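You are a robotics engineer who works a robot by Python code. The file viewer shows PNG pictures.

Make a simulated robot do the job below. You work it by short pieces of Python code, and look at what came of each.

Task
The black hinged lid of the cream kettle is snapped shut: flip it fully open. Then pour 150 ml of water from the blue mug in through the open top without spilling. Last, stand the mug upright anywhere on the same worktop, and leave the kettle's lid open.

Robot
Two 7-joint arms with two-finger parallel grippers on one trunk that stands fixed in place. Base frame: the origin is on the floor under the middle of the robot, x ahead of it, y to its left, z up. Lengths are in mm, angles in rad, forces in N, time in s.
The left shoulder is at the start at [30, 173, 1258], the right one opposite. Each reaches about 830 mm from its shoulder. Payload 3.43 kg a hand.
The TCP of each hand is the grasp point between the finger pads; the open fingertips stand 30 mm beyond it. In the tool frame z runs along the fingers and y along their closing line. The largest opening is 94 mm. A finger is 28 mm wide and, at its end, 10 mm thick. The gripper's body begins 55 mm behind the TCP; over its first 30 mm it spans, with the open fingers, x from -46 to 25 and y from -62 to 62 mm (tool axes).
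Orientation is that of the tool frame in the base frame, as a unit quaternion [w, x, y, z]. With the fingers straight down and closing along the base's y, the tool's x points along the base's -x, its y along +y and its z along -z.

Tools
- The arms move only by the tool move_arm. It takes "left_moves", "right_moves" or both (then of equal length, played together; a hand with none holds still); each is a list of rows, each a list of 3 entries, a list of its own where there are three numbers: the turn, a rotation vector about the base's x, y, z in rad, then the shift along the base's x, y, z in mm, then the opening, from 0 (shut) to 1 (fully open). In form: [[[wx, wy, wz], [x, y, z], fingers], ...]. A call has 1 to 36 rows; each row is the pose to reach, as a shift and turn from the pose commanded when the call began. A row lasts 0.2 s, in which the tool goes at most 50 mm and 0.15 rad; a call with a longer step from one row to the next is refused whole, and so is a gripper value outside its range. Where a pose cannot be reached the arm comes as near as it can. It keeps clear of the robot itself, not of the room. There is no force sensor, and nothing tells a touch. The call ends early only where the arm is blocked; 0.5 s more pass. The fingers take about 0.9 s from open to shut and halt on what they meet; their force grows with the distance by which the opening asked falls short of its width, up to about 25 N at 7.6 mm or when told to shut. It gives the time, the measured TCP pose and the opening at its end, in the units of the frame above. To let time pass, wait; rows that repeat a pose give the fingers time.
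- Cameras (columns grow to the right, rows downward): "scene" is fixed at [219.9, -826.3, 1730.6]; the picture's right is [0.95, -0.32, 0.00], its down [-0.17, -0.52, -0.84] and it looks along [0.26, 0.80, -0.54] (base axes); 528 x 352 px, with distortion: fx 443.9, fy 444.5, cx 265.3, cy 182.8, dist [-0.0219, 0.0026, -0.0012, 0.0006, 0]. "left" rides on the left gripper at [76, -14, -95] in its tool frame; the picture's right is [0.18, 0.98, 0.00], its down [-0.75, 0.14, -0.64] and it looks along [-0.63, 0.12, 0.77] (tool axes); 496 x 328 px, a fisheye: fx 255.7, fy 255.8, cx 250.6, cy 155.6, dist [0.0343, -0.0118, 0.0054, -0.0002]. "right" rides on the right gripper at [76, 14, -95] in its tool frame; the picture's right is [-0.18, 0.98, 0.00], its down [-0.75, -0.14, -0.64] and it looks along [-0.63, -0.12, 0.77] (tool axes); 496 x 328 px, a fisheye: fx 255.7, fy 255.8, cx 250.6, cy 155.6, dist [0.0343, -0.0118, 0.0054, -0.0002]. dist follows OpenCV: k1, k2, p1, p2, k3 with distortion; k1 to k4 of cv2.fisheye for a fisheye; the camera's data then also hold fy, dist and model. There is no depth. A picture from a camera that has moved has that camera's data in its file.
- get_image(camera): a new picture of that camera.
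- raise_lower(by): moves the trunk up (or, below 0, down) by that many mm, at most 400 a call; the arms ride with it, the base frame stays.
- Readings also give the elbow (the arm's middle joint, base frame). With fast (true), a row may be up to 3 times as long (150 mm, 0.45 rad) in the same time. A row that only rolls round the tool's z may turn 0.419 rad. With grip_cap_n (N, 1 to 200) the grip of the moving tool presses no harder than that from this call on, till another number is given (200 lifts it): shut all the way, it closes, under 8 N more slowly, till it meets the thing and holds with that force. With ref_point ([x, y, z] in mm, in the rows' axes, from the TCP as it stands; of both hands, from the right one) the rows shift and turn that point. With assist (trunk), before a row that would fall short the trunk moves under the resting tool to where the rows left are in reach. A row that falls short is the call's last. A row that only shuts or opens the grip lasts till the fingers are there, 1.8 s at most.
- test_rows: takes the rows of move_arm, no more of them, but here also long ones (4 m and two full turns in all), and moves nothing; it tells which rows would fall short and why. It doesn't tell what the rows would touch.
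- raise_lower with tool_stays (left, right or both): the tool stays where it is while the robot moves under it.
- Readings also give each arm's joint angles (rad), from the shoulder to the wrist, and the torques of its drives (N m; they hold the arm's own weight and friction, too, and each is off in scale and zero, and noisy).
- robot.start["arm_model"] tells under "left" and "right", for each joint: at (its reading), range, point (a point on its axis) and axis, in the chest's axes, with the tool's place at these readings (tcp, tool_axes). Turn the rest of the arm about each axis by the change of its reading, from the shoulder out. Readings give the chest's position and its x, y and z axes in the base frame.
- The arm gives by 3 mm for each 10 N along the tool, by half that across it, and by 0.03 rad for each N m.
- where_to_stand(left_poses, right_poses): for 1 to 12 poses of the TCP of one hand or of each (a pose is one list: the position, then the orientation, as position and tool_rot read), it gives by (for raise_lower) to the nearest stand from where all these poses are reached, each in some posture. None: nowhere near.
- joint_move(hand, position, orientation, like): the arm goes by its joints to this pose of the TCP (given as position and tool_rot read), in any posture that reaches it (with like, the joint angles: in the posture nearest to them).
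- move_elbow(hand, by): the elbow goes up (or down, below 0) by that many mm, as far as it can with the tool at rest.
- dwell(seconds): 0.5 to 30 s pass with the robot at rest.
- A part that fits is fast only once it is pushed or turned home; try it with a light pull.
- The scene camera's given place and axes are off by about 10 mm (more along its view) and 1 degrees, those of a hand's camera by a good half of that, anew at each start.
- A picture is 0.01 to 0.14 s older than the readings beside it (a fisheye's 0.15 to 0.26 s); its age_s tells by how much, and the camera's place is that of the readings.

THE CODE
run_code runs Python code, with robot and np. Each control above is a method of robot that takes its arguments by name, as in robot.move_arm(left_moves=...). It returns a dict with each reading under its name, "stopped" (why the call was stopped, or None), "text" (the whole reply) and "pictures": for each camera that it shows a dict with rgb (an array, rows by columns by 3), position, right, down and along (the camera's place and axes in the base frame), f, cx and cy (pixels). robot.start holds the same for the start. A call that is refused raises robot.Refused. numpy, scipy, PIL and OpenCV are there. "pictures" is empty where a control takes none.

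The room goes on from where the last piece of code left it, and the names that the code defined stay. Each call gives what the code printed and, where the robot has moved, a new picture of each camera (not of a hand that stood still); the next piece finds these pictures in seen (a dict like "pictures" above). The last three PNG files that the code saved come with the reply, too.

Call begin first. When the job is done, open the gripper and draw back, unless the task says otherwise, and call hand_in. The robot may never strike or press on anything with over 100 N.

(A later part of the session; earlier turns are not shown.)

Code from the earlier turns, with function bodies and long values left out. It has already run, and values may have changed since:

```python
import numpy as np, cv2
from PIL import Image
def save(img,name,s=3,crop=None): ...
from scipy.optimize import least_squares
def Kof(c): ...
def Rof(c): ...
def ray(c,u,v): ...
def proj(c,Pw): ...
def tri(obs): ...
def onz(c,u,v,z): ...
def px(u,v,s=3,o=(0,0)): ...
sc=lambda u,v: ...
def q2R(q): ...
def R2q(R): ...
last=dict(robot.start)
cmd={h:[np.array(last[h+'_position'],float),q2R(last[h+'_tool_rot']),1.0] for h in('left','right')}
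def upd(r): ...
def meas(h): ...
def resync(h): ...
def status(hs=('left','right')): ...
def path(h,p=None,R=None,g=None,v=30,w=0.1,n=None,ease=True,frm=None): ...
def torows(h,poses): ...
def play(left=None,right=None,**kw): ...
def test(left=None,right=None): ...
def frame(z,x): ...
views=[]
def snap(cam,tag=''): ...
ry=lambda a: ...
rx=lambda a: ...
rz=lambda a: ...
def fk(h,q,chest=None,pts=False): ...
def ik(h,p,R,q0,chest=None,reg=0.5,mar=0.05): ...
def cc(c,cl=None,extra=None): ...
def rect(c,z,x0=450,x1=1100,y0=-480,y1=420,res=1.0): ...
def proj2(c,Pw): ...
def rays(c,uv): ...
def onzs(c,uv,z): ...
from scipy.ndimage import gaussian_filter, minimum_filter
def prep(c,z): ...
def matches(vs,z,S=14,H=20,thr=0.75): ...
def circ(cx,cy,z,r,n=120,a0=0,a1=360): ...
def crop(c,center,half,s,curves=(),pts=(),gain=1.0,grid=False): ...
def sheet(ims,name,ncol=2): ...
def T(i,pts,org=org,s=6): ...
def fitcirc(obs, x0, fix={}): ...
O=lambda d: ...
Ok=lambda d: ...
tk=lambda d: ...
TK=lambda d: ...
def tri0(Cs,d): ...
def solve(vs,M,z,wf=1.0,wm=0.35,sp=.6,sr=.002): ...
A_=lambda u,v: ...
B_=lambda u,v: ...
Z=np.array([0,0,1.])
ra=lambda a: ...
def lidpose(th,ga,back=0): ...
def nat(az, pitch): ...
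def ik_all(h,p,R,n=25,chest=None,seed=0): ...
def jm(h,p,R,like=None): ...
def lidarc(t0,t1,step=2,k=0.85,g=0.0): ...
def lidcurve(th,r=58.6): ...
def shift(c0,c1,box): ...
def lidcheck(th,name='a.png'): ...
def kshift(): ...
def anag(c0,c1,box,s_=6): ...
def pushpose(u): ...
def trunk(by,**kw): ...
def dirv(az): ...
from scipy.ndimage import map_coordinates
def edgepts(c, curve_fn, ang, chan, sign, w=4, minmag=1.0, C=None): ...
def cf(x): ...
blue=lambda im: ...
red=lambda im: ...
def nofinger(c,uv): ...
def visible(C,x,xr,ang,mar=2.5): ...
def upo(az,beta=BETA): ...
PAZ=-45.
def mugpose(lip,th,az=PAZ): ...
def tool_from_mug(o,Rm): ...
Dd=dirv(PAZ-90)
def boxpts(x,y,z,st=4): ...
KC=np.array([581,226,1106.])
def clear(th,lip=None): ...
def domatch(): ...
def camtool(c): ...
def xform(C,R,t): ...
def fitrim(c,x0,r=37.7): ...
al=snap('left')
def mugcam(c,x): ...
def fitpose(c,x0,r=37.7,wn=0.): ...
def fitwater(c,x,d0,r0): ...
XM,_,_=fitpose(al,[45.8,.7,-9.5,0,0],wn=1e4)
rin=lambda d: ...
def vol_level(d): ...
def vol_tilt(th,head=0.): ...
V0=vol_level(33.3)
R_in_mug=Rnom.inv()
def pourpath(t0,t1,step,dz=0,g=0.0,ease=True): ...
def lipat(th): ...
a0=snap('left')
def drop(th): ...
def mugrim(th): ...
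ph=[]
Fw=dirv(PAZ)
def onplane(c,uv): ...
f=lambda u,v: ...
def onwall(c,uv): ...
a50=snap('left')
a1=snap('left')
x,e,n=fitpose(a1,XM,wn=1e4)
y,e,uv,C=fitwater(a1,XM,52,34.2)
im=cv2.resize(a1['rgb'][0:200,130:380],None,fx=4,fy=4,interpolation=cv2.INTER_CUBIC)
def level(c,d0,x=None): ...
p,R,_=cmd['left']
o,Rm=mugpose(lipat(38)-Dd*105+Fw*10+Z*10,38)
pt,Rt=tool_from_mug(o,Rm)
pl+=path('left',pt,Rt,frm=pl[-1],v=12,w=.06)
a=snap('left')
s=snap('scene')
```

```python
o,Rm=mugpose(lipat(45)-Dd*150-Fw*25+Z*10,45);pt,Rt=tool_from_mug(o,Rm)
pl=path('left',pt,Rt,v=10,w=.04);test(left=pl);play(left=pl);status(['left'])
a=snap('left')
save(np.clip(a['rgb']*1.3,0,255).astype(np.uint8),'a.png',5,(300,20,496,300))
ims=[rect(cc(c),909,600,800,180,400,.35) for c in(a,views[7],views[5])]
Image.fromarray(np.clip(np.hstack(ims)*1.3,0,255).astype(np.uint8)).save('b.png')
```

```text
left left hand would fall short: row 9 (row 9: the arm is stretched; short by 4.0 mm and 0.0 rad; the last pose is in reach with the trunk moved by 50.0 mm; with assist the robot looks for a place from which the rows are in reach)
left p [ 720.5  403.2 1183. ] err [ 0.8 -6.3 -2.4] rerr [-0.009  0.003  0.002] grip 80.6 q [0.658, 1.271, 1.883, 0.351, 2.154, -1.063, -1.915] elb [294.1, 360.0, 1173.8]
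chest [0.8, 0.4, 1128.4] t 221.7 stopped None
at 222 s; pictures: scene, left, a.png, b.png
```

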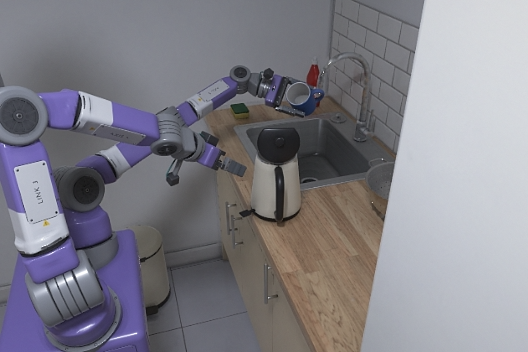

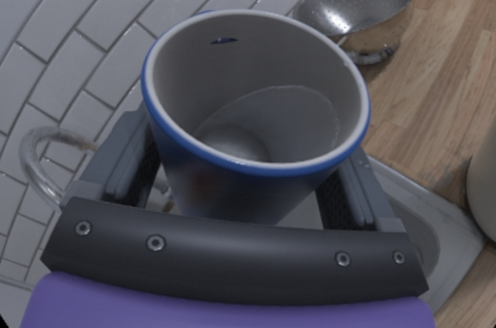

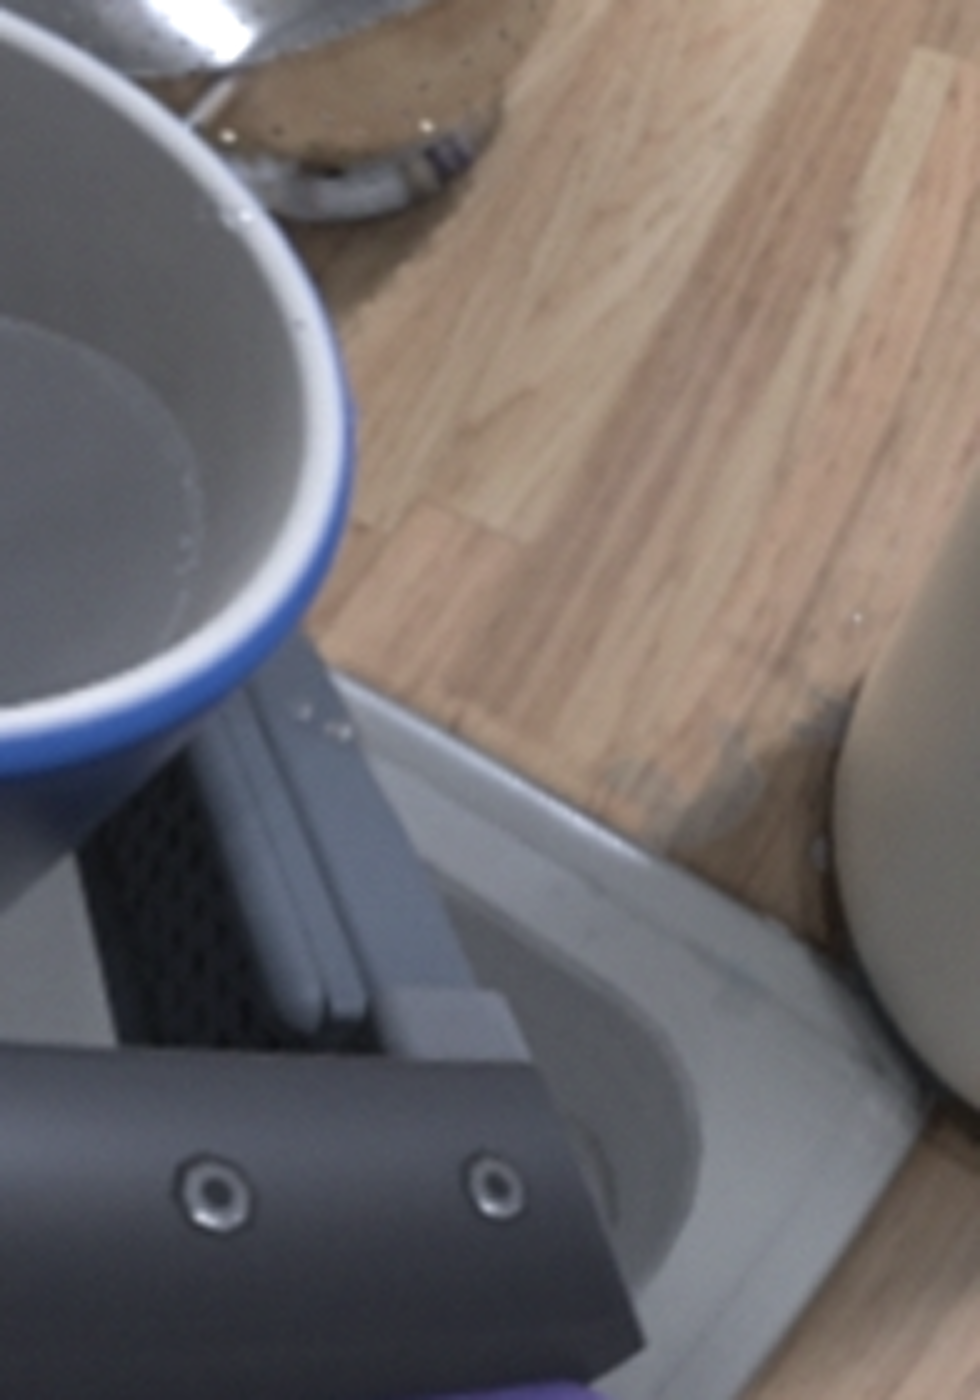

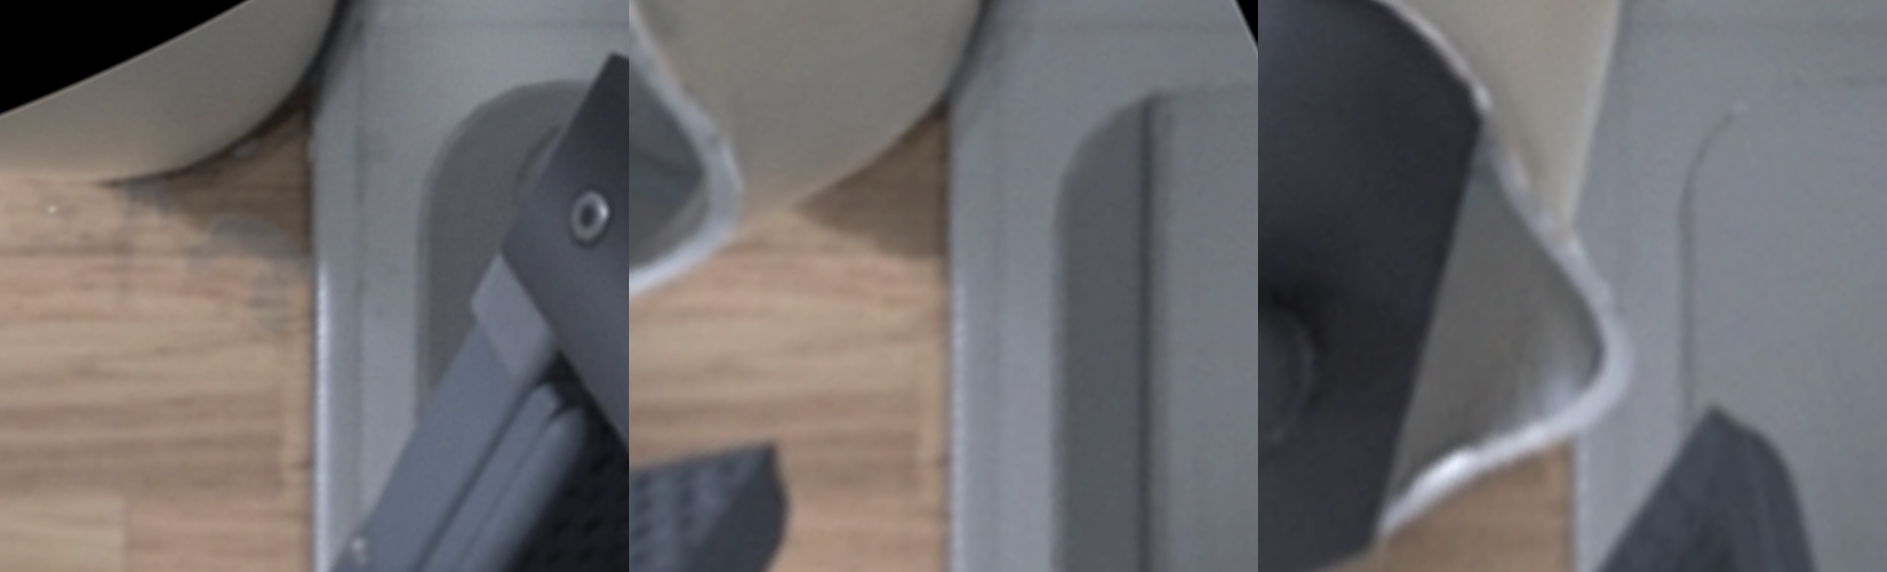

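```python
resync('left')
def lipat(th): return KC+Dd*6-Fw*10+Z*np.interp(th,[0,30,44,56,60,68,75,90],[125,102,80,65,62,56,51,48])
for th in(0,20,40,50,56,60,68,73,76): print(th,clear(th))
o,Rm=mugpose(lipat(40)+Z*15,40);pt,Rt=tool_from_mug(o,Rm)
pl=path('left',pt-Dd*50+Z*5,Rt,v=10,w=.04);test(left=pl);play(left=pl);resync('left')
play(left=path('left',pt,Rt,v=8));status(['left'])
upd(robot.dwell(seconds=.5));t0=last['clock'];upd(robot.dwell(seconds=.5));t1=last['clock']
for k in range(3): a=snap('left');b=snap('right')
upd(robot.dwell(seconds=.5));t2=last['clock'];print(t1-t0,t2-t1)
p,R,g=cmd['left'];play(left=[(p,R,g)]*4);print(last['clock']-t2)
sheet([crop(b,[585,235,1170],80,5,[circ(581,226,1105,58.6),drop(40)],gain=1.4),cv2.resize(crop(a,(340,130),150,3,[circ(581,226,1105,58.6),drop(40)],gain=1.4),(800,800))],'a.png')
```

```text
0 {'finger': (57, 25), 'body': (60, 62), 'cam': (154, 127), 'mug': (29, 39)}
20 {'finger': (56, 40), 'body': (44, 59), 'cam': (151, 113), 'mug': (24, 39)}
40 {'finger': (35, 55), 'body': (32, 64), 'cam': (136, 87), 'mug': (12, 40)}
50 {'finger': (24, 62), 'body': (29, 68), 'cam': (126, 70), 'mug': (7, 40)}
56 {'finger': (19, 66), 'body': (27, 71), 'cam': (120, 61), 'mug': (10, 40)}
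60 {'finger': (18, 68), 'body': (26, 73), 'cam': (116, 57), 'mug': (14, 40)}
68 {'finger': (16, 72), 'body': (25, 76), 'cam': (107, 49), 'mug': (21, 39)}
73 {'finger': (16, 74), 'body': (24, 78), 'cam': (102, 46), 'mug': (25, 37)}
76 {'finger': (16, 75), 'body': (24, 80), 'cam': (99, 44), 'mug': (28, 36)}
left every row is in reach
left p [ 606.6  274.9 1196.4] err [-0.2 -0.4  0.1] rerr [ 0.003  0.007 -0.006] grip 80.6 q [1.199, 1.227, 1.806, 1.644, 1.822, -0.641, -0.925] elb [173.3, 463.5, 1145.8]
chest [1.4, -0.0, 1128.8] t 229.1 stopped None
0.5999999999999943 0.5
0.9000000000000057
at 232 s; pictures: scene, left, a.png
```

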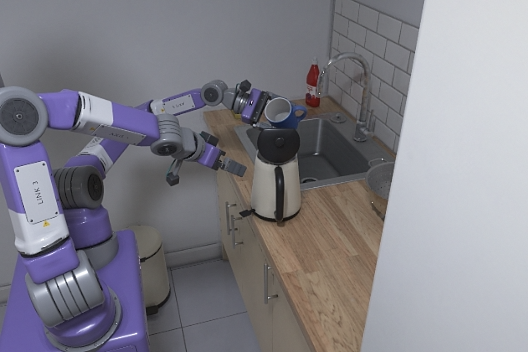

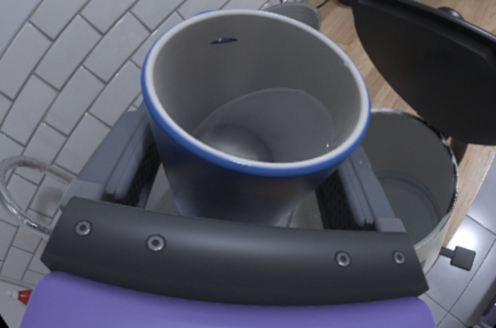

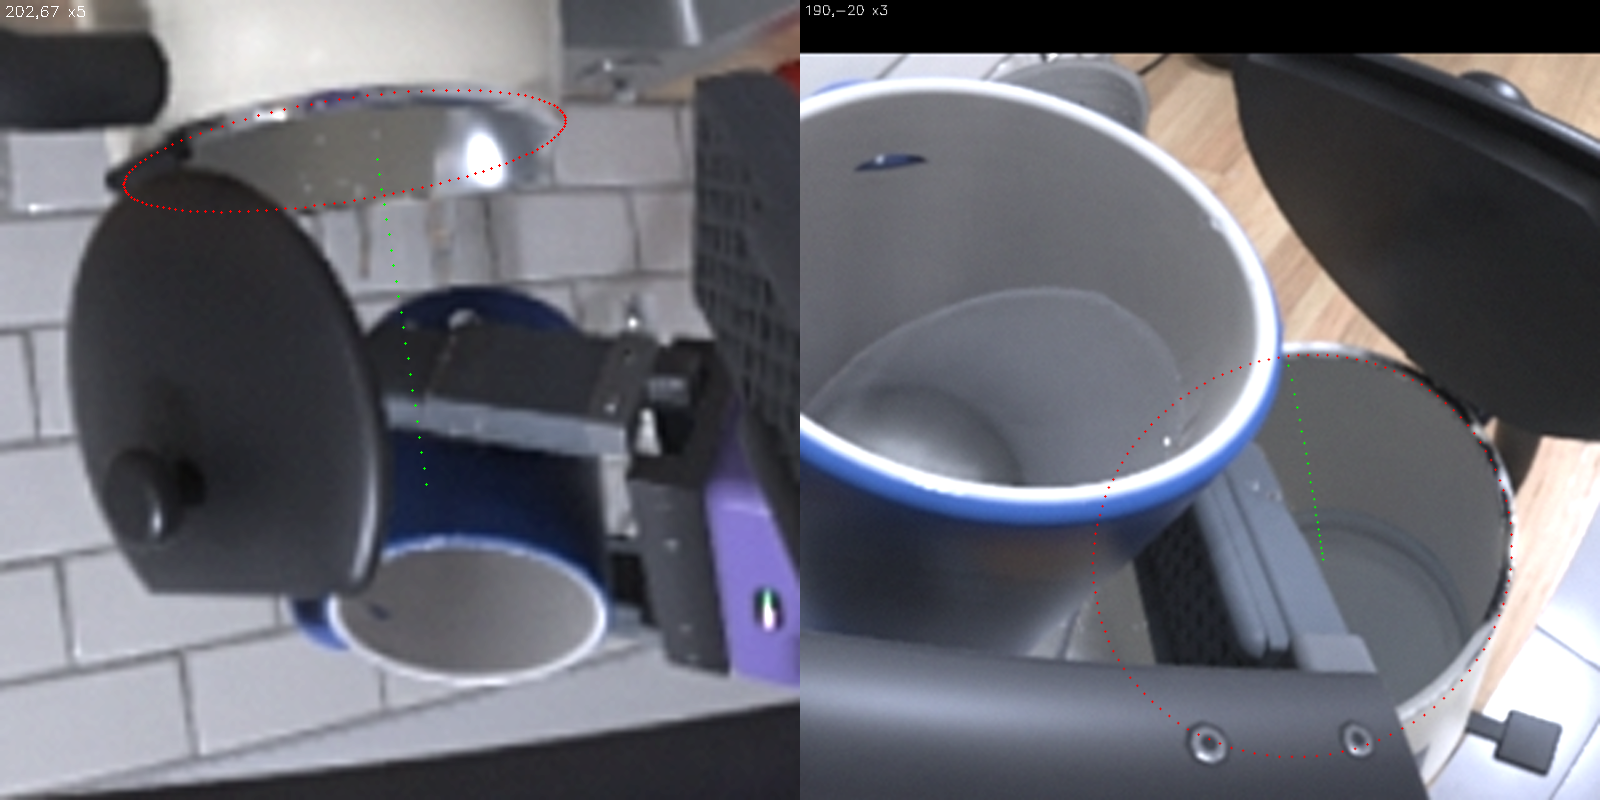

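```python
from scipy.interpolate import RegularGridInterpolator
from scipy.optimize import brentq
TG=np.arange(30,86,1.);HG=np.arange(-30,25,.5)
VT=np.array([[vol_tilt(t,h) for h in HG] for t in TG])
def headof(V,th):
    i=int(np.clip(th-30,0,len(TG)-2));f_=th-TG[i];row=VT[i]*(1-f_)+VT[i+1]*f_
    return np.interp(V,row+1e-6*np.arange(len(HG)),HG)
def sim(V,ths,k,h0=0,off=0,ex=2):
    tt=np.arange(len(ths))*.2;out=[]
    for t in np.arange(0,tt[-1],.02):
        th=np.interp(t,tt,ths)+off;h=headof(V,th)-h0;Q=k*max(h,0)**ex;V-=Q*.02;out.append((t,th,h,Q,V))
    return V,np.array(out)
V0=vol_level(33.4);V1=vol_level(50.05);print(V0,V1,V0-V1)
st1=lambda hold:np.r_[36,38,40,42,np.linspace(44,58,9),[58]*hold,56,54,52,50]
models=[]
for hold in(10,14):
    for h0,off in((0,0),(1,0),(1.8,0),(0,-.7),(0,.7)):
        k=brentq(lambda k:sim(V0,st1(hold),k,h0,off)[0]-V1,.05,30);models.append((k,h0,off))
print(np.round(models,2).tolist())
def st2(tf,hold): return np.r_[50,51,53,np.linspace(56,tf-3,5),tf-1,[tf]*hold,tf-2,tf-6,tf-11,tf-16]
for hold in(5,8,12):
    for tf in(73,74,74.5,75,76):
        r_=[V0-sim(V1,st2(tf,hold),*m)[0] for m in models];print(hold,tf,np.round([min(r_),np.mean(r_),max(r_)],1))
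o=sim(V1,st2(74.5,10),*models[0])[1];print(o[::10].round(1))
```

```text
197.32621214926948 135.64859562496923 61.67761652430025
[[0.82, 0.0, 0.0], [1.6, 1.0, 0.0], [4.23, 1.8, 0.0], [1.25, 0.0, -0.7], [0.59, 0.0, 0.7], [0.62, 0.0, 0.0], [1.2, 1.0, 0.0], [3.13, 1.8, 0.0], [0.94, 0.0, -0.7], [0.45, 0.0, 0.7]]
5 73 [128.9 135.4 140.2]
5 74 [133.5 140.  144.7]
5 74.5 [135.7 142.3 146.9]
5 75 [138.  144.6 149.1]
5 76 [142.4 149.  153.4]
8 73 [135.2 139.4 141.7]
8 74 [139.8 144.  146.2]
8 74.5 [142.  146.2 148.4]
8 75 [144.3 148.5 150.5]
8 76 [148.7 152.8 154.8]
12 73 [140.3 142.4 143.9]
12 74 [144.9 146.9 148.4]
12 74.5 [147.1 149.1 150.6]
12 75 [149.3 151.3 152.7]
12 76 [153.6 155.6 157. ]
[[  0.   50.   -5.7   0.  135.6]
 [  0.2  51.   -4.7   0.  135.6]
 [  0.4  53.   -2.6   0.  135.6]
 [  0.6  56.    0.4   0.1 135.6]
 [  0.8  59.9   4.1  13.6 134.5]
 [  1.   63.8   7.   40.2 128.9]
 [  1.2  67.6   8.9  65.6 118. ]
 [  1.4  71.5  10.   82.5 102.8]
 [  1.6  73.5   9.2  69.3  87.9]
 [  1.8  74.5   7.9  51.4  76.2]
 [  2.   74.5   6.3  33.1  68.1]
 [  2.2  74.5   5.3  22.8  62.7]
 [  2.4  74.5   4.5  16.6  58.9]
 [  2.6  74.5   3.9  12.6  56. ]
 [  2.8  74.5   3.5   9.8  53.8]
 [  3.   74.5   3.1   7.9  52.1]
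 [  3.2  74.5   2.8   6.4  50.7]
 [  3.4  74.5   2.5   5.4  49.5]
 [  3.6  74.5   2.3   4.5  48.5]
 [  3.8  72.5   0.4   0.1  48.2]
 [  4.   68.5  -3.5   0.   48.2]
 [  4.2  63.5  -8.8   0.   48.2]]
at 232 s; pictures: none, as the robot has not moved
```

```python
def lipat(th): return KC+Dd*6-Fw*10+Z*np.interp(th,[0,30,44,56,60,68,75,90],[125,104,84,67,62,54,49,47])
prof=np.r_[50,51,53,56,59,61.5,63.7,65.7,67.6,69.4,71.1,72.7,74,74.7,[74.7]*10,72.7,68.7,64.5,61.5,60]
r_=[V0-sim(V1,prof,*m)[0] for m in models];print(np.round([min(r_),np.mean(r_),max(r_)],1),sim(V1,prof,*models[0])[1][:,3].max())
print([min(min(v) for v in clear(t).values()) for t in(44,50,56,60,68,75)])
play(left=path('left',*tool_from_mug(*mugpose(lipat(44),44)),v=4,w=.03))
play(left=pourpath(44,50,1.5));upd(robot.dwell(seconds=3));status(['left'])
pl=[(*tool_from_mug(*mugpose(lipat(t),t)),0.0) for t in prof[1:]]
tr=robot.test_rows(left_moves=torows('left',pl))['text'];print(tr)
ok='every row is in reach' in tr and np.linalg.norm(meas('left')[0]-cmd['left'][0])<3
if ok:
    r=play(left=pl);print(r['stopped'],r['clock'])
    a=snap('left');b=snap('right');upd(robot.dwell(seconds=4));status(['left'])
    a2=snap('left');b2=snap('right')
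    sheet([cv2.resize(crop(q,(380,130),110,3,gain=1.5),(600,600)) for q in(a,a2)]+[crop(q,[585,235,1150],50,6,gain=1.5) for q in(b,b2)],'a.png',2)
```

```text
[148.3 150.  151.5] 46.65121309643495
[13, 10, 11, 14, 14, 14]
left p [ 607.2  275.3 1181.6] err [-0.3 -0.7  0.7] rerr [-0.003  0.01  -0.008] grip 80.6 q [1.229, 1.255, 1.773, 1.705, 1.71, -0.546, -1.005] elb [164.1, 469.0, 1131.0]
chest [1.3, -0.1, 1128.8] t 237.7 stopped None
every row is in reach
None 243.5
left p [ 606.6  273.7 1178.5] err [-0.3 -1.7  0.6] rerr [ 0.002  0.006 -0.005] grip 80.9 q [1.253, 1.244, 1.733, 1.754, 1.606, -0.445, -1.066] elb [156.8, 471.0, 1133.6]
chest [1.3, -0.1, 1128.8] t 248.1 stopped None
at 248 s; pictures: scene, left, a.png
```

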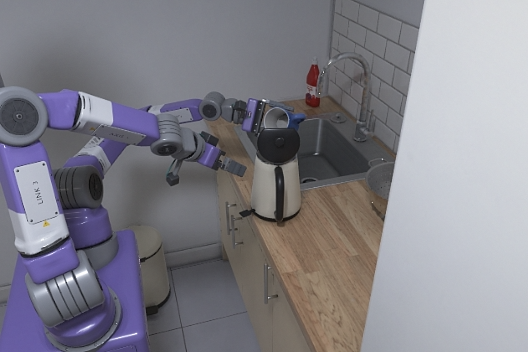

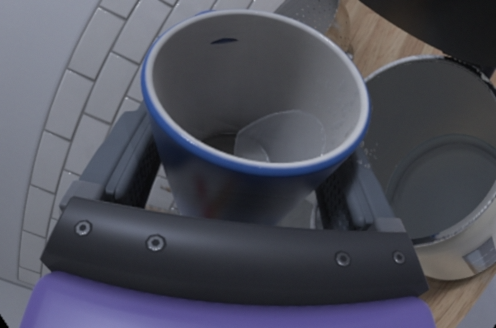

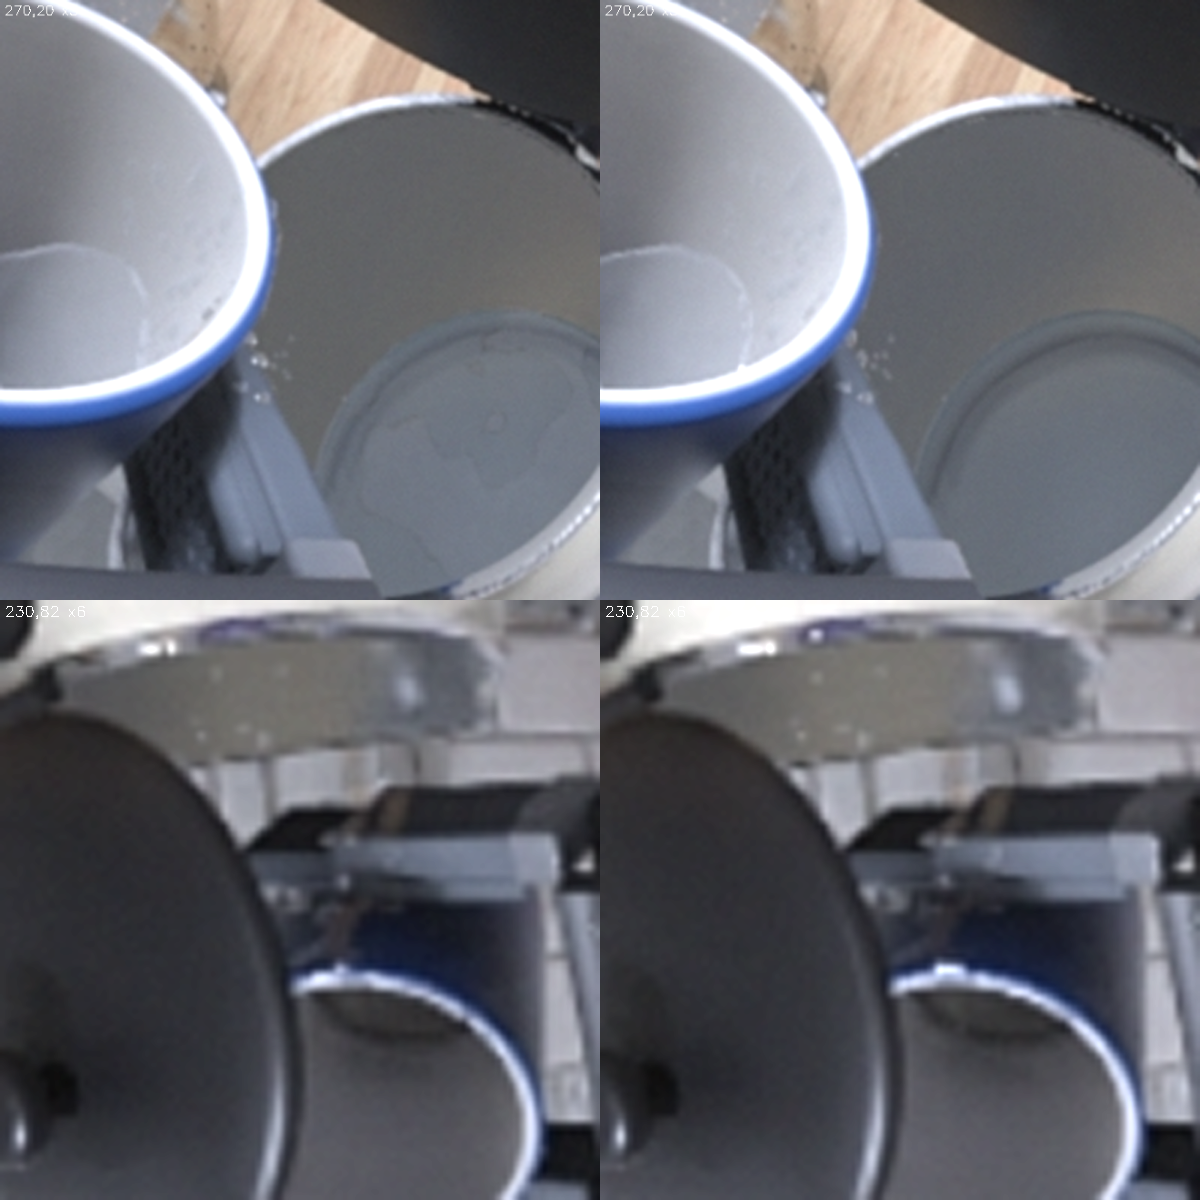

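```python
play(left=pourpath(60,30,3));upd(robot.dwell(seconds=1.5))
play(left=pourpath(30,0,3));upd(robot.dwell(seconds=4));status(['left'])
a3=snap('left');x,e,n=fitpose(a3,XM,wn=1e4);print(x.round(2),e,XM.round(2))
C=mugcam(a3,XM)
im=np.clip(cv2.resize(a3['rgb'][60:200,160:340],None,fx=6,fy=6,interpolation=cv2.INTER_CUBIC)*2.0,0,255).astype(np.uint8);im2=im.copy()
for d_,col in((70,(255,255,0)),(74.5,(255,0,0)),(88,(0,255,0))):
    for q in proj2(C,circ(0,0,-d_,rin(d_),40,-80,80)): cv2.circle(im2,(int((q[0]-160+.5)*6),int((q[1]-60+.5)*6)),1,col,-1)
Image.fromarray(np.vstack([im,im2])).save('a.png')
for d0 in(71,74,77):
    l=level(a3,d0);print(l,'poured',V0-vol_level(l[1][0]))
```

```text
left p [ 591.9  259.2 1185.1] err [-0.1 -1.3  0.5] rerr [-0.001 -0.    -0.008] grip 80.9 q [1.157, 1.22, 1.792, 1.525, 2.162, -0.831, -0.574] elb [183.4, 457.4, 1149.5]
chest [1.3, -0.1, 1128.8] t 260.5 stopped None
[46.23  0.98 -9.16 -0.   -0.  ] 0.26839487097278325 [45.88  0.72 -9.65  0.   -0.  ]
([-60.9, 26.66], array([70.88]), array([77.098, -0.227, -0.007]), 28) poured 137.2300471320333
([-60.29, 26.13], array([71.36]), array([78.132, -0.258,  0.001]), 27) poured 139.00909162722775
([-78.25, 30.81], array([82.18]), array([84.657, -0.087,  0.015]), 40) poured 177.114764175744
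at 261 s; pictures: scene, left, a.png
```

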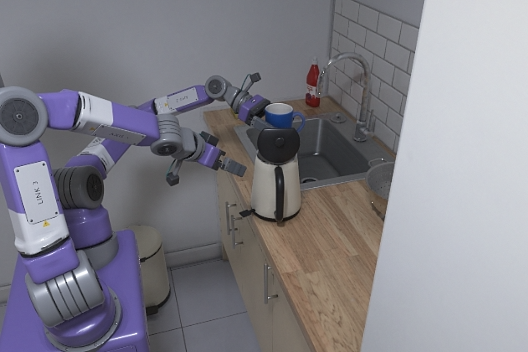

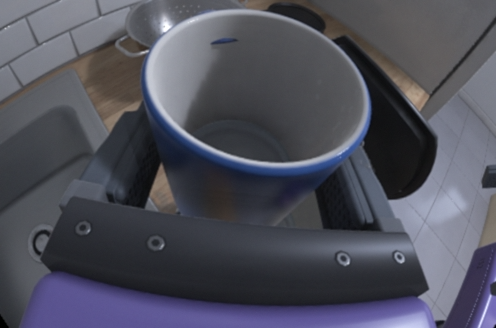

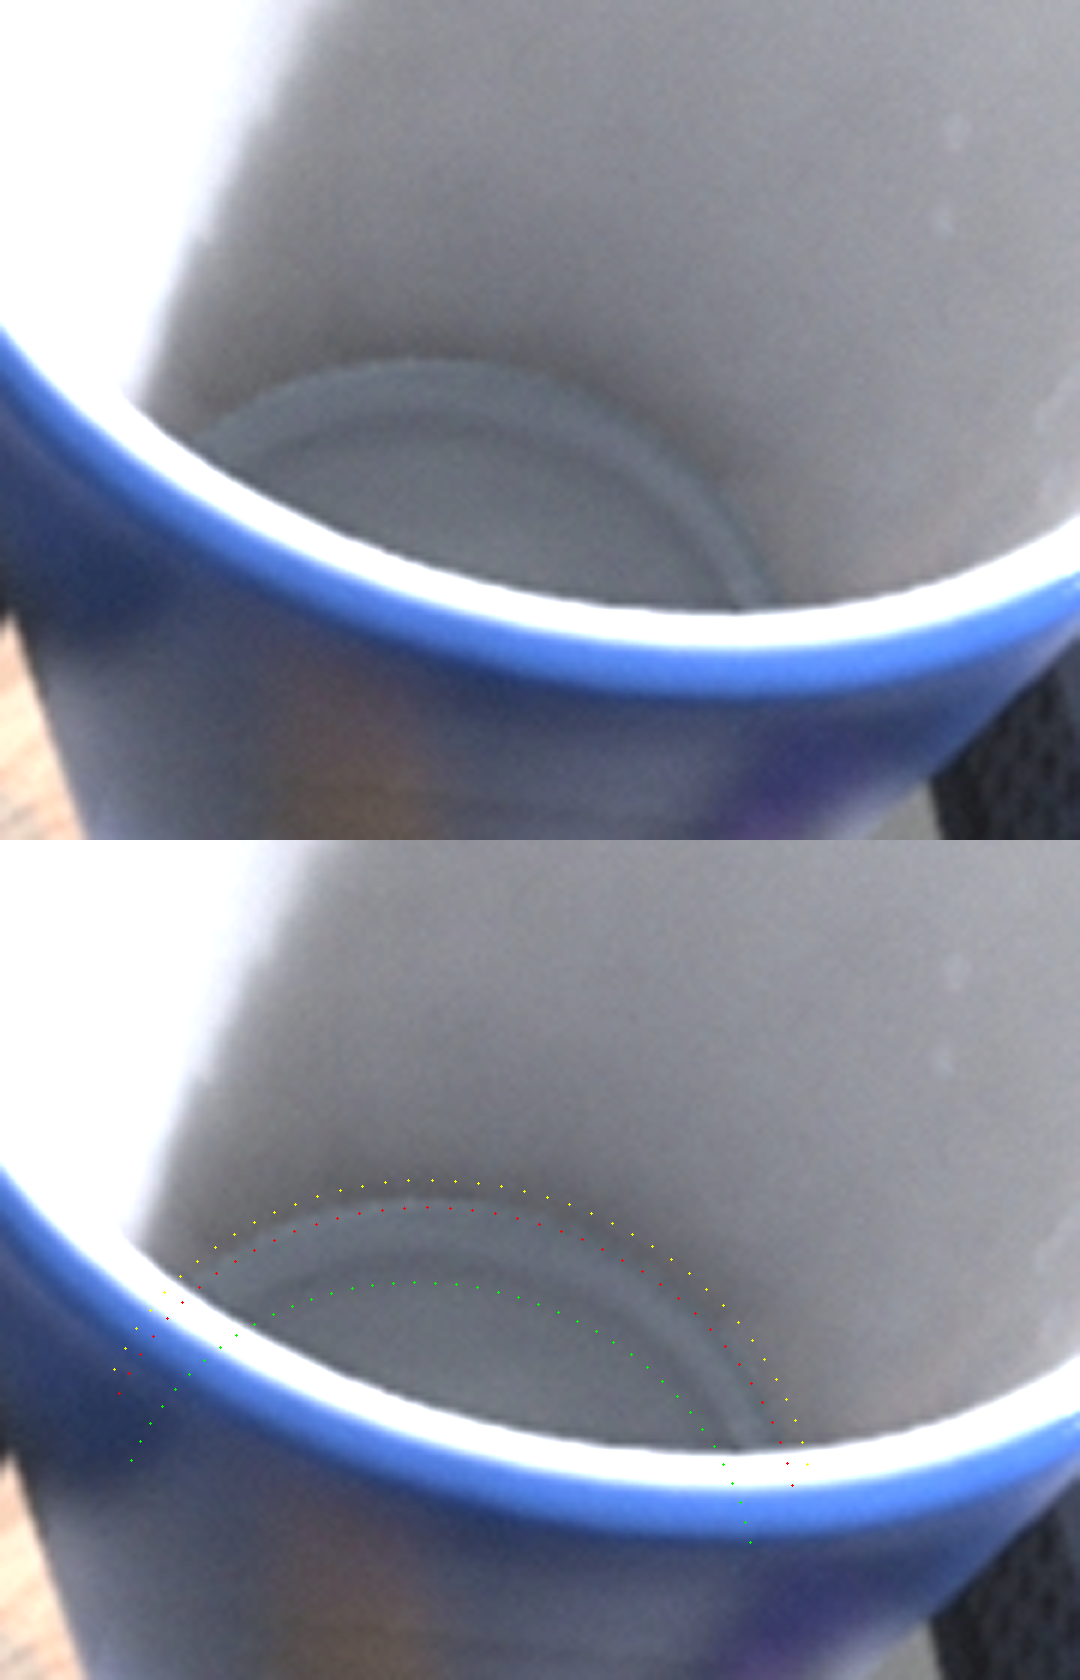

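```python
teal=lambda im:(im[...,1]+im[...,2]-2*im[...,0])/(im.sum(2)+10)*300
def level2(cs,d0,x=None):
    c=dict(cs[0]);c['rgb']=np.mean([q['rgb'].astype(float) for q in cs],0)
    C=mugcam(c,XM if x is None else x);im=teal(c['rgb']);out=[]
    ds=np.arange(d0-7,d0+7,.1)
    for a_ in range(-60,61,20):
        aa=np.radians(np.linspace(a_-10,a_+10,15))
        pr=[map_coordinates(im,proj2(C,np.c_[rin(d)*np.cos(aa),rin(d)*np.sin(aa),np.full(15,-d)])[:,::-1].T,order=1).mean() for d in ds]
        g=gaussian_filter(np.array(pr),7,order=1);out.append(ds[g.argmax()])
    return np.round(out,1)
a3s=[a3]+[snap('left') for _ in range(3)]
print('start',level2([al],33),level2([a0],33));print('mid',level2([a1],50));print('now',level2(a3s,74))
for c in(a0,a1,a3): print(fitpose(c,XM)[0].round(3))
print('mark',shift(a1,a3,(205,32,245,52)),'near rim',shift(a1,a3,(220,150,300,180)),'left',shift(a1,a3,(140,60,170,130)),'right',shift(a1,a3,(345,70,372,140)))
Image.fromarray(anag(a1,a3,(130,0,380,230),4)).save('a.png')
```

```text
start [33.4 33.3 33.3 33.3 33.4 33.4 33.5] [33.3 33.1 33.1 33.2 33.2 33.5 33.6]
mid [50.  50.  49.8 49.8 49.8 50.  50.1]
now [73.6 73.5 73.5 73.3 73.4 72.9 72. ]
[46.14   0.746 -9.472 -0.014 -0.007]
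[46.128  0.75  -9.341 -0.013 -0.006]
[46.09   0.771 -9.017 -0.013  0.001]
mark [-0.22  0.47] near rim [ 0.29 -1.16] left [ 0.27 -0.8 ] right [-0.53 -0.44]
at 261 s; pictures: a.png
```

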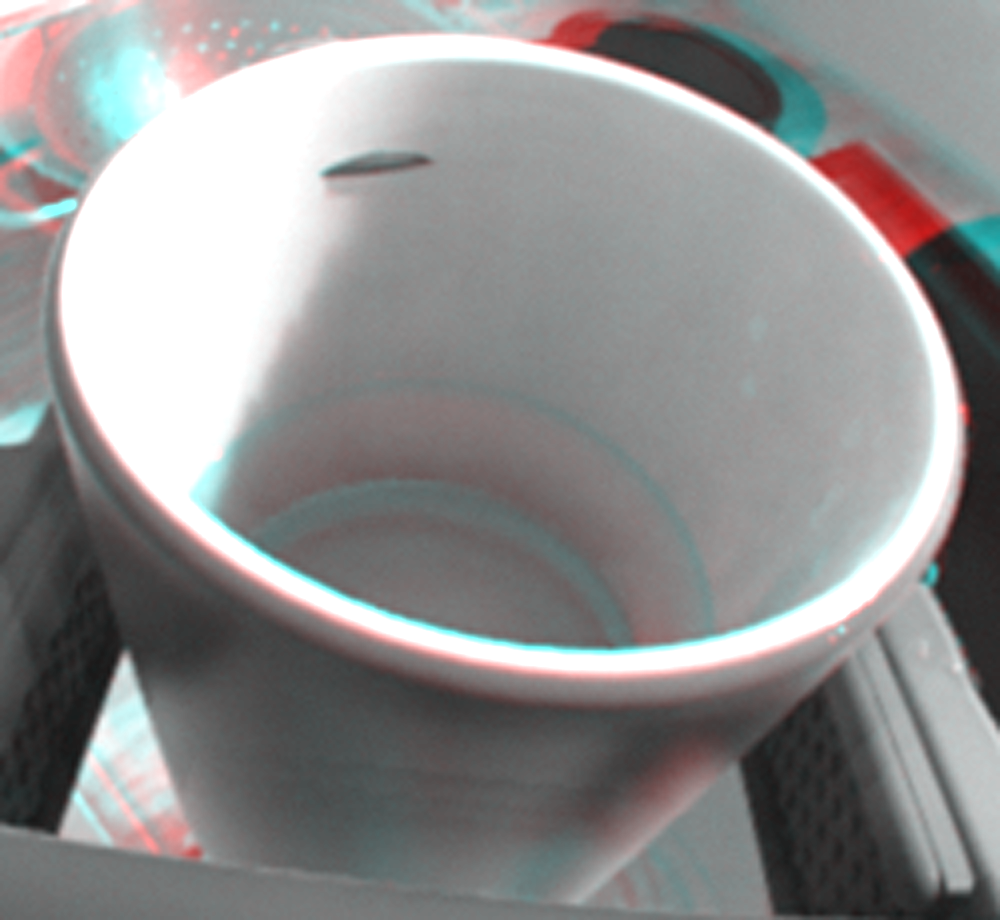

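```python
aprev=[v for v in views if v['cam']=='left' and np.linalg.norm(v['tool'][0]-[720.5,403.2,1183])<2][0]
Rt=rz(PAZ)*rx(45)*R_in_mug
pl=path('left',[620,285,1225],rz(PAZ)*rx(15)*R_in_mug,v=12,w=.05);pl+=path('left',[716,392,1184],Rt,frm=pl[-1],v=12,w=.05)
tr=robot.test_rows(left_moves=torows('left',pl))['text'];print(tr)
play(left=pl);status(['left'])
a=snap('left');s=snap('scene')
ims=[rect(cc(c),909,600,800,130,400,.35) for c in(aprev,a)]
Image.fromarray(np.clip(np.hstack(ims)*1.4,0,255).astype(np.uint8)).save('a.png')
sheet([crop(s,[600,240,960],64,6,gain=1.3),crop(views[0],[600,240,960],64,6,gain=1.3)],'b.png')
```

```text
every row is in reach
left p [ 716.2  391.1 1183.6] err [ 0.2 -0.9 -0.4] rerr [-0.001  0.009 -0.004] grip 80.9 q [0.737, 1.307, 1.932, 0.553, 2.056, -1.014, -1.794] elb [280.7, 379.9, 1155.3]
chest [1.3, -0.0, 1128.8] t 266.3 stopped None
at 266 s; pictures: scene, left, a.png, b.png
```

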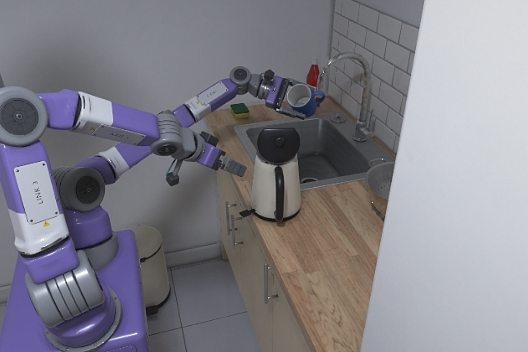

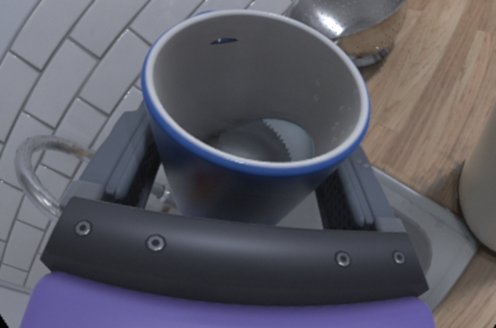

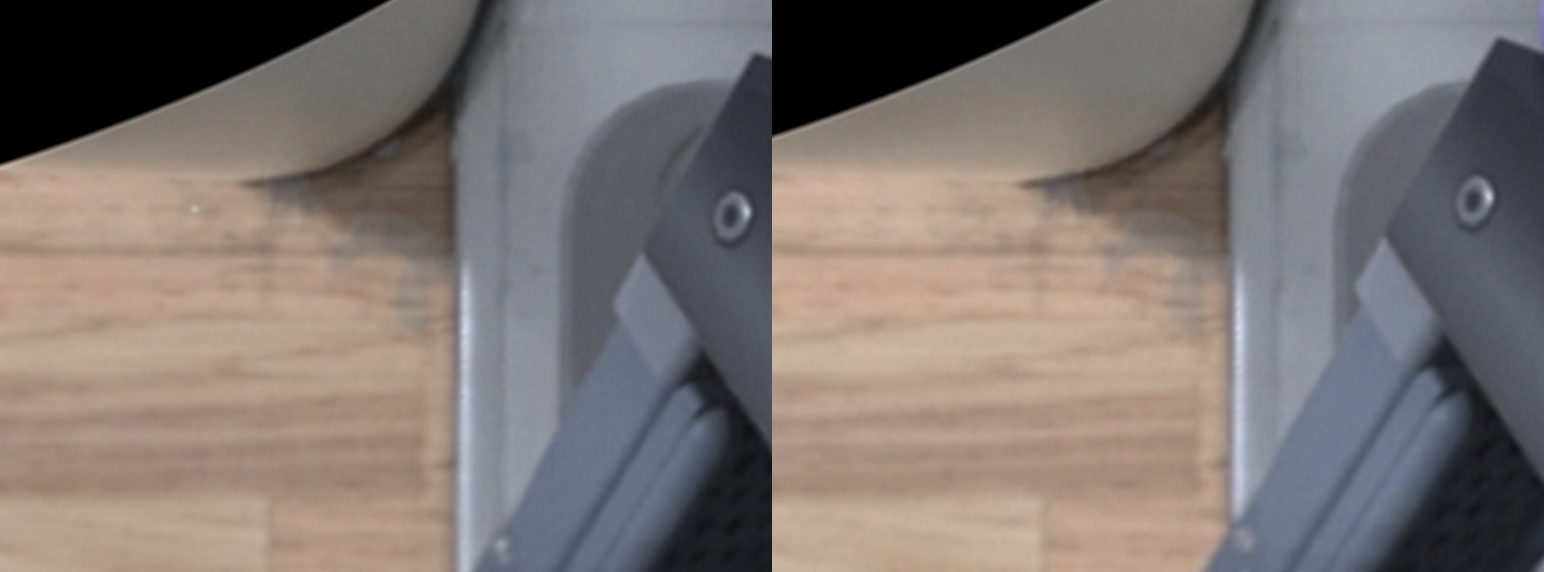

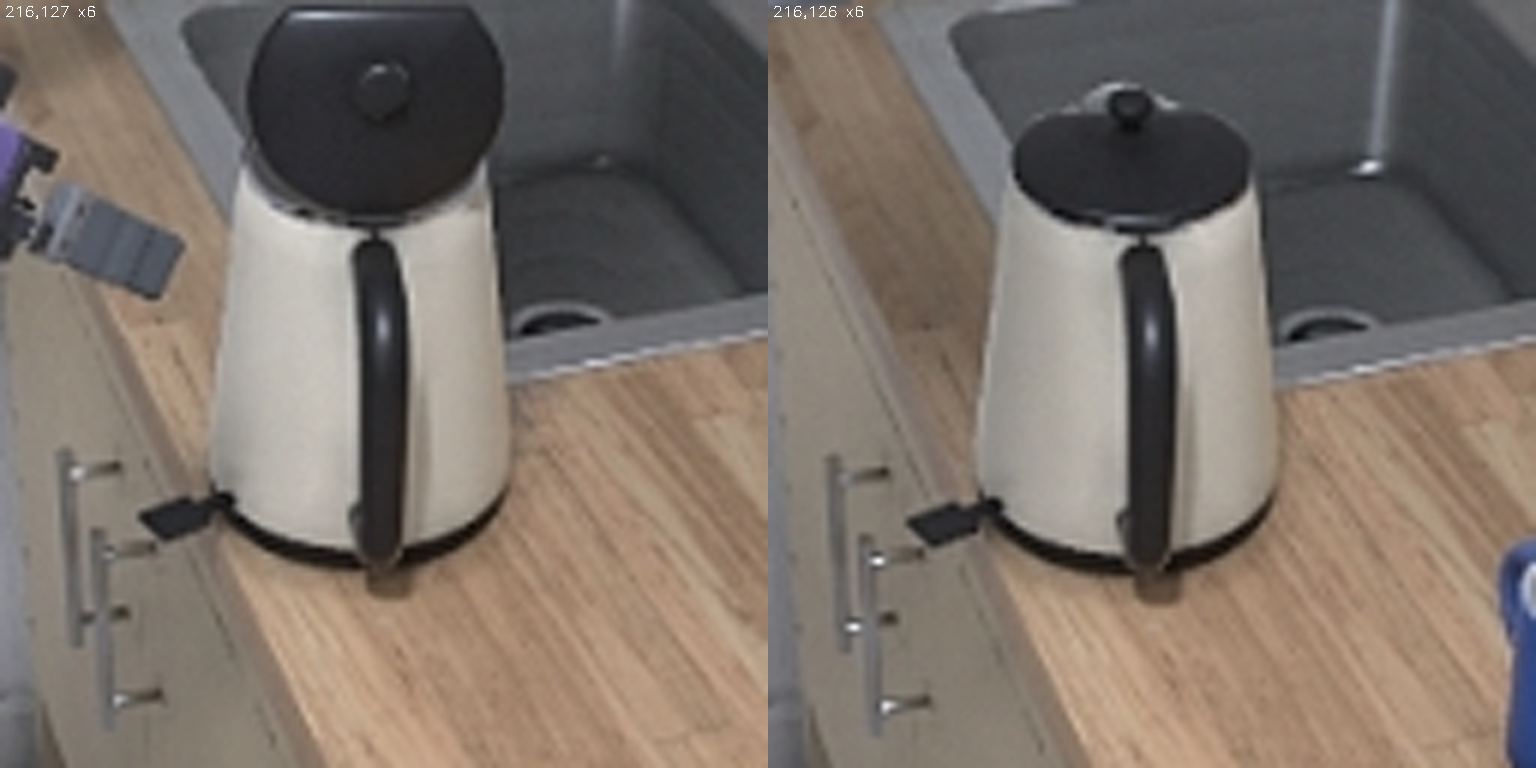

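```python
V0=vol_level(33.3);V1=vol_level(49.9);V2=vol_level(73.15);print(V0-V1,V0-V2)
m2=[]
for k,h0,off in models:
    o=brentq(lambda o:sim(V1,prof,k,h0,o)[0]-V2,-4,3);m2.append((k,h0,o))
def st3(tf,hold): return np.r_[68,69,71,73.5,tf-.8,[tf]*hold,tf-2,tf-6,tf-9,tf-10]
for hold in(4,7):
    for tf in(75,75.5,76,76.5,77,77.5):
        r_=[V0-sim(V2,st3(tf,hold),*m)[0] for m in m2];print(hold,tf,np.round([min(r_),np.mean(r_),max(r_)],1))
def lipat(th): return KC+Dd*np.interp(th,[0,45,65,90],[0,6,20,20])-Fw*8+Z*np.interp(th,[0,30,44,56,60,68,75,90],[125,106,88,72,66,56,49,46])
for th in(30,44,50,56,62,68,73,78): print(th,clear(th))
pt,Rt=tool_from_mug(*mugpose(lipat(44)+Z*15,44))
pl=path('left',pt-Dd*50+Z*8,Rt,v=10,w=.04);pl+=path('left',pt,Rt,v=8,frm=pl[-1]);pl+=path('left',pt-Z*15,Rt,v=5,frm=pl[-1])+pourpath(44,68,2.5)
test(left=pl);play(left=pl);upd(robot.dwell(seconds=3));status(['left'])
a=snap('left');b=snap('right')
sheet([crop(b,[585,235,1170],80,5,[circ(581,226,1105,58.6),drop(68)],gain=1.4),cv2.resize(crop(a,(340,130),150,3,[circ(581,226,1105,58.6),drop(68)],gain=1.4),(800,800))],'a.png')
```

```text
61.68658411806314 145.7787864168032
4 75 [146.9 148.2 150. ]
4 75.5 [148.3 149.3 151. ]
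4 76 [149.9 150.6 152. ]
4 76.5 [151.5 152.  153.1]
4 77 [153.1 153.5 154.3]
4 77.5 [154.7 155.  155.5]
7 75 [147.4 149.3 151.6]
7 75.5 [149.1 150.7 152.9]
7 76 [151.  152.3 154.2]
7 76.5 [152.9 153.9 155.6]
7 77 [154.9 155.6 157. ]
7 77.5 [156.8 157.3 158.5]
30 {'finger': (53, 48), 'body': (41, 61), 'cam': (151, 106), 'mug': (25, 40)}
44 {'finger': (37, 56), 'body': (34, 64), 'cam': (138, 83), 'mug': (17, 39)}
50 {'finger': (32, 57), 'body': (31, 64), 'cam': (132, 72), 'mug': (15, 36)}
56 {'finger': (26, 58), 'body': (29, 63), 'cam': (125, 63), 'mug': (15, 32)}
62 {'finger': (21, 58), 'body': (26, 62), 'cam': (118, 55), 'mug': (15, 28)}
68 {'finger': (17, 59), 'body': (23, 64), 'cam': (109, 49), 'mug': (16, 26)}
73 {'finger': (15, 61), 'body': (21, 66), 'cam': (102, 46), 'mug': (20, 24)}
78 {'finger': (16, 63), 'body': (21, 68), 'cam': (97, 44), 'mug': (25, 23)}
left every row is in reach
left p [ 597.1  261.5 1181.3] err [ 0.  -1.3  1.2] rerr [0.002 0.011 0.001] grip 80.9 q [1.283, 1.201, 1.693, 1.845, 1.386, -0.354, -0.932] elb [149.4, 476.8, 1146.9]
chest [1.3, -0.1, 1128.8] t 279.6 stopped None
at 280 s; pictures: scene, left, a.png
```

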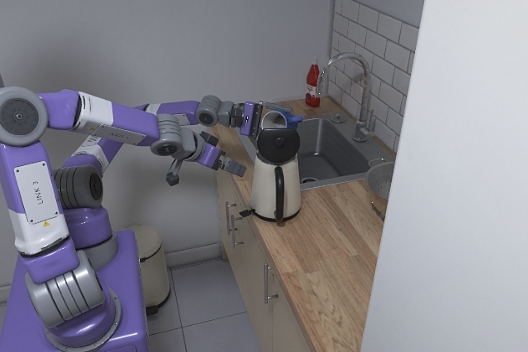

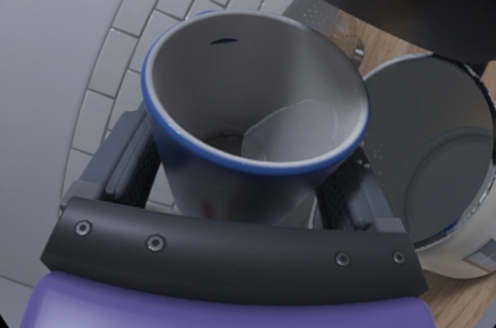

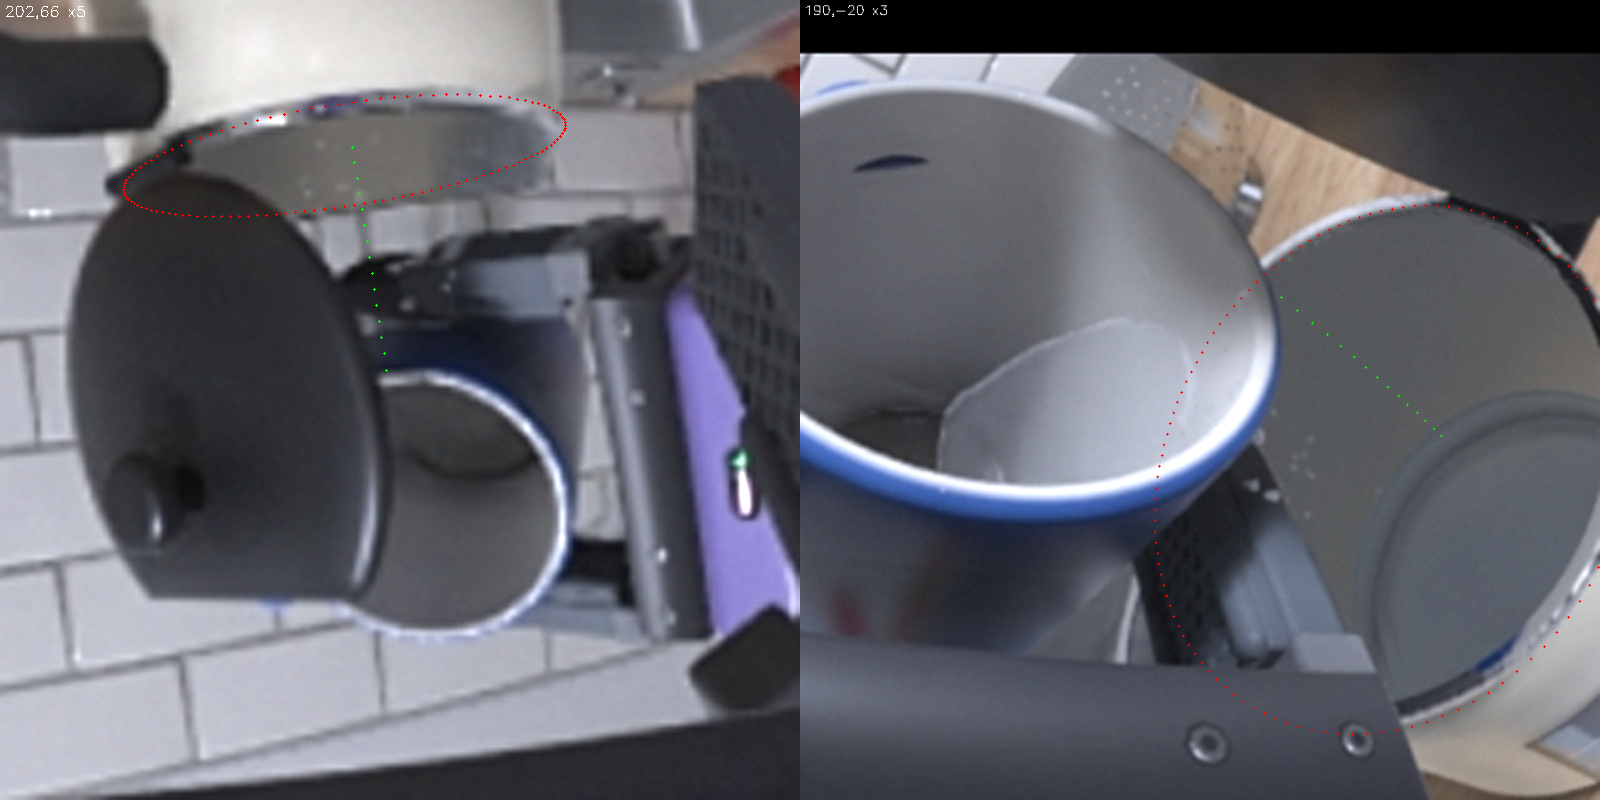

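```python
pl=[(*tool_from_mug(*mugpose(lipat(t),t)),0.0) for t in st3(76.2,4)[1:]]
tr=robot.test_rows(left_moves=torows('left',pl))['text'];print(tr)
if 'every row is in reach' in tr:
    r=play(left=pl);a=snap('left');b=snap('right');upd(robot.dwell(seconds=5));status(['left'])
    play(left=pourpath(66.2,30,2.5));upd(robot.dwell(seconds=2))
    play(left=pourpath(30,0,3));upd(robot.dwell(seconds=4));status(['left'])
    a4s=[snap('left') for _ in range(4)];l=level2(a4s,75);print(l,fitpose(a4s[0],XM)[0].round(3),'mark',shift(a3,a4s[0],(205,32,245,52)),'near rim',shift(a3,a4s[0],(220,150,300,180)))
    print('poured',V0-vol_level(np.median(l)-.3))
    sheet([cv2.resize(crop(a,(380,130),110,3,gain=1.5),(600,600)),crop(b,[585,235,1150],50,6,gain=1.5)],'a.png',2)
    Image.fromarray(anag(a3,a4s[0],(160,90,340,190),6)).save('b.png')
```

```text
every row is in reach
left p [ 597.2  261.3 1181.1] err [-0.2 -1.8  0.6] rerr [0.003 0.002 0.001] grip 80.9 q [1.285, 1.187, 1.684, 1.84, 1.417, -0.344, -0.923] elb [148.0, 474.6, 1151.7]
chest [1.3, -0.1, 1128.8] t 287.7 stopped None
left p [ 596.4  262.8 1186. ] err [-1.3 -0.6  1.4] rerr [-0.001 -0.002 -0.009] grip 80.9 q [1.145, 1.204, 1.77, 1.492, 2.197, -0.827, -0.609] elb [184.3, 454.6, 1152.9]
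chest [1.3, -0.1, 1128.8] t 301.7 stopped None
[74.9 74.9 74.8 74.9 74.7 74.9 73.6] [46.112  0.766 -8.876 -0.014  0.006] mark [-0.19  0.27] near rim [ 0.25 -0.7 ]
poured 150.73977985662276
at 302 s; pictures: scene, left, a.png, b.png
```

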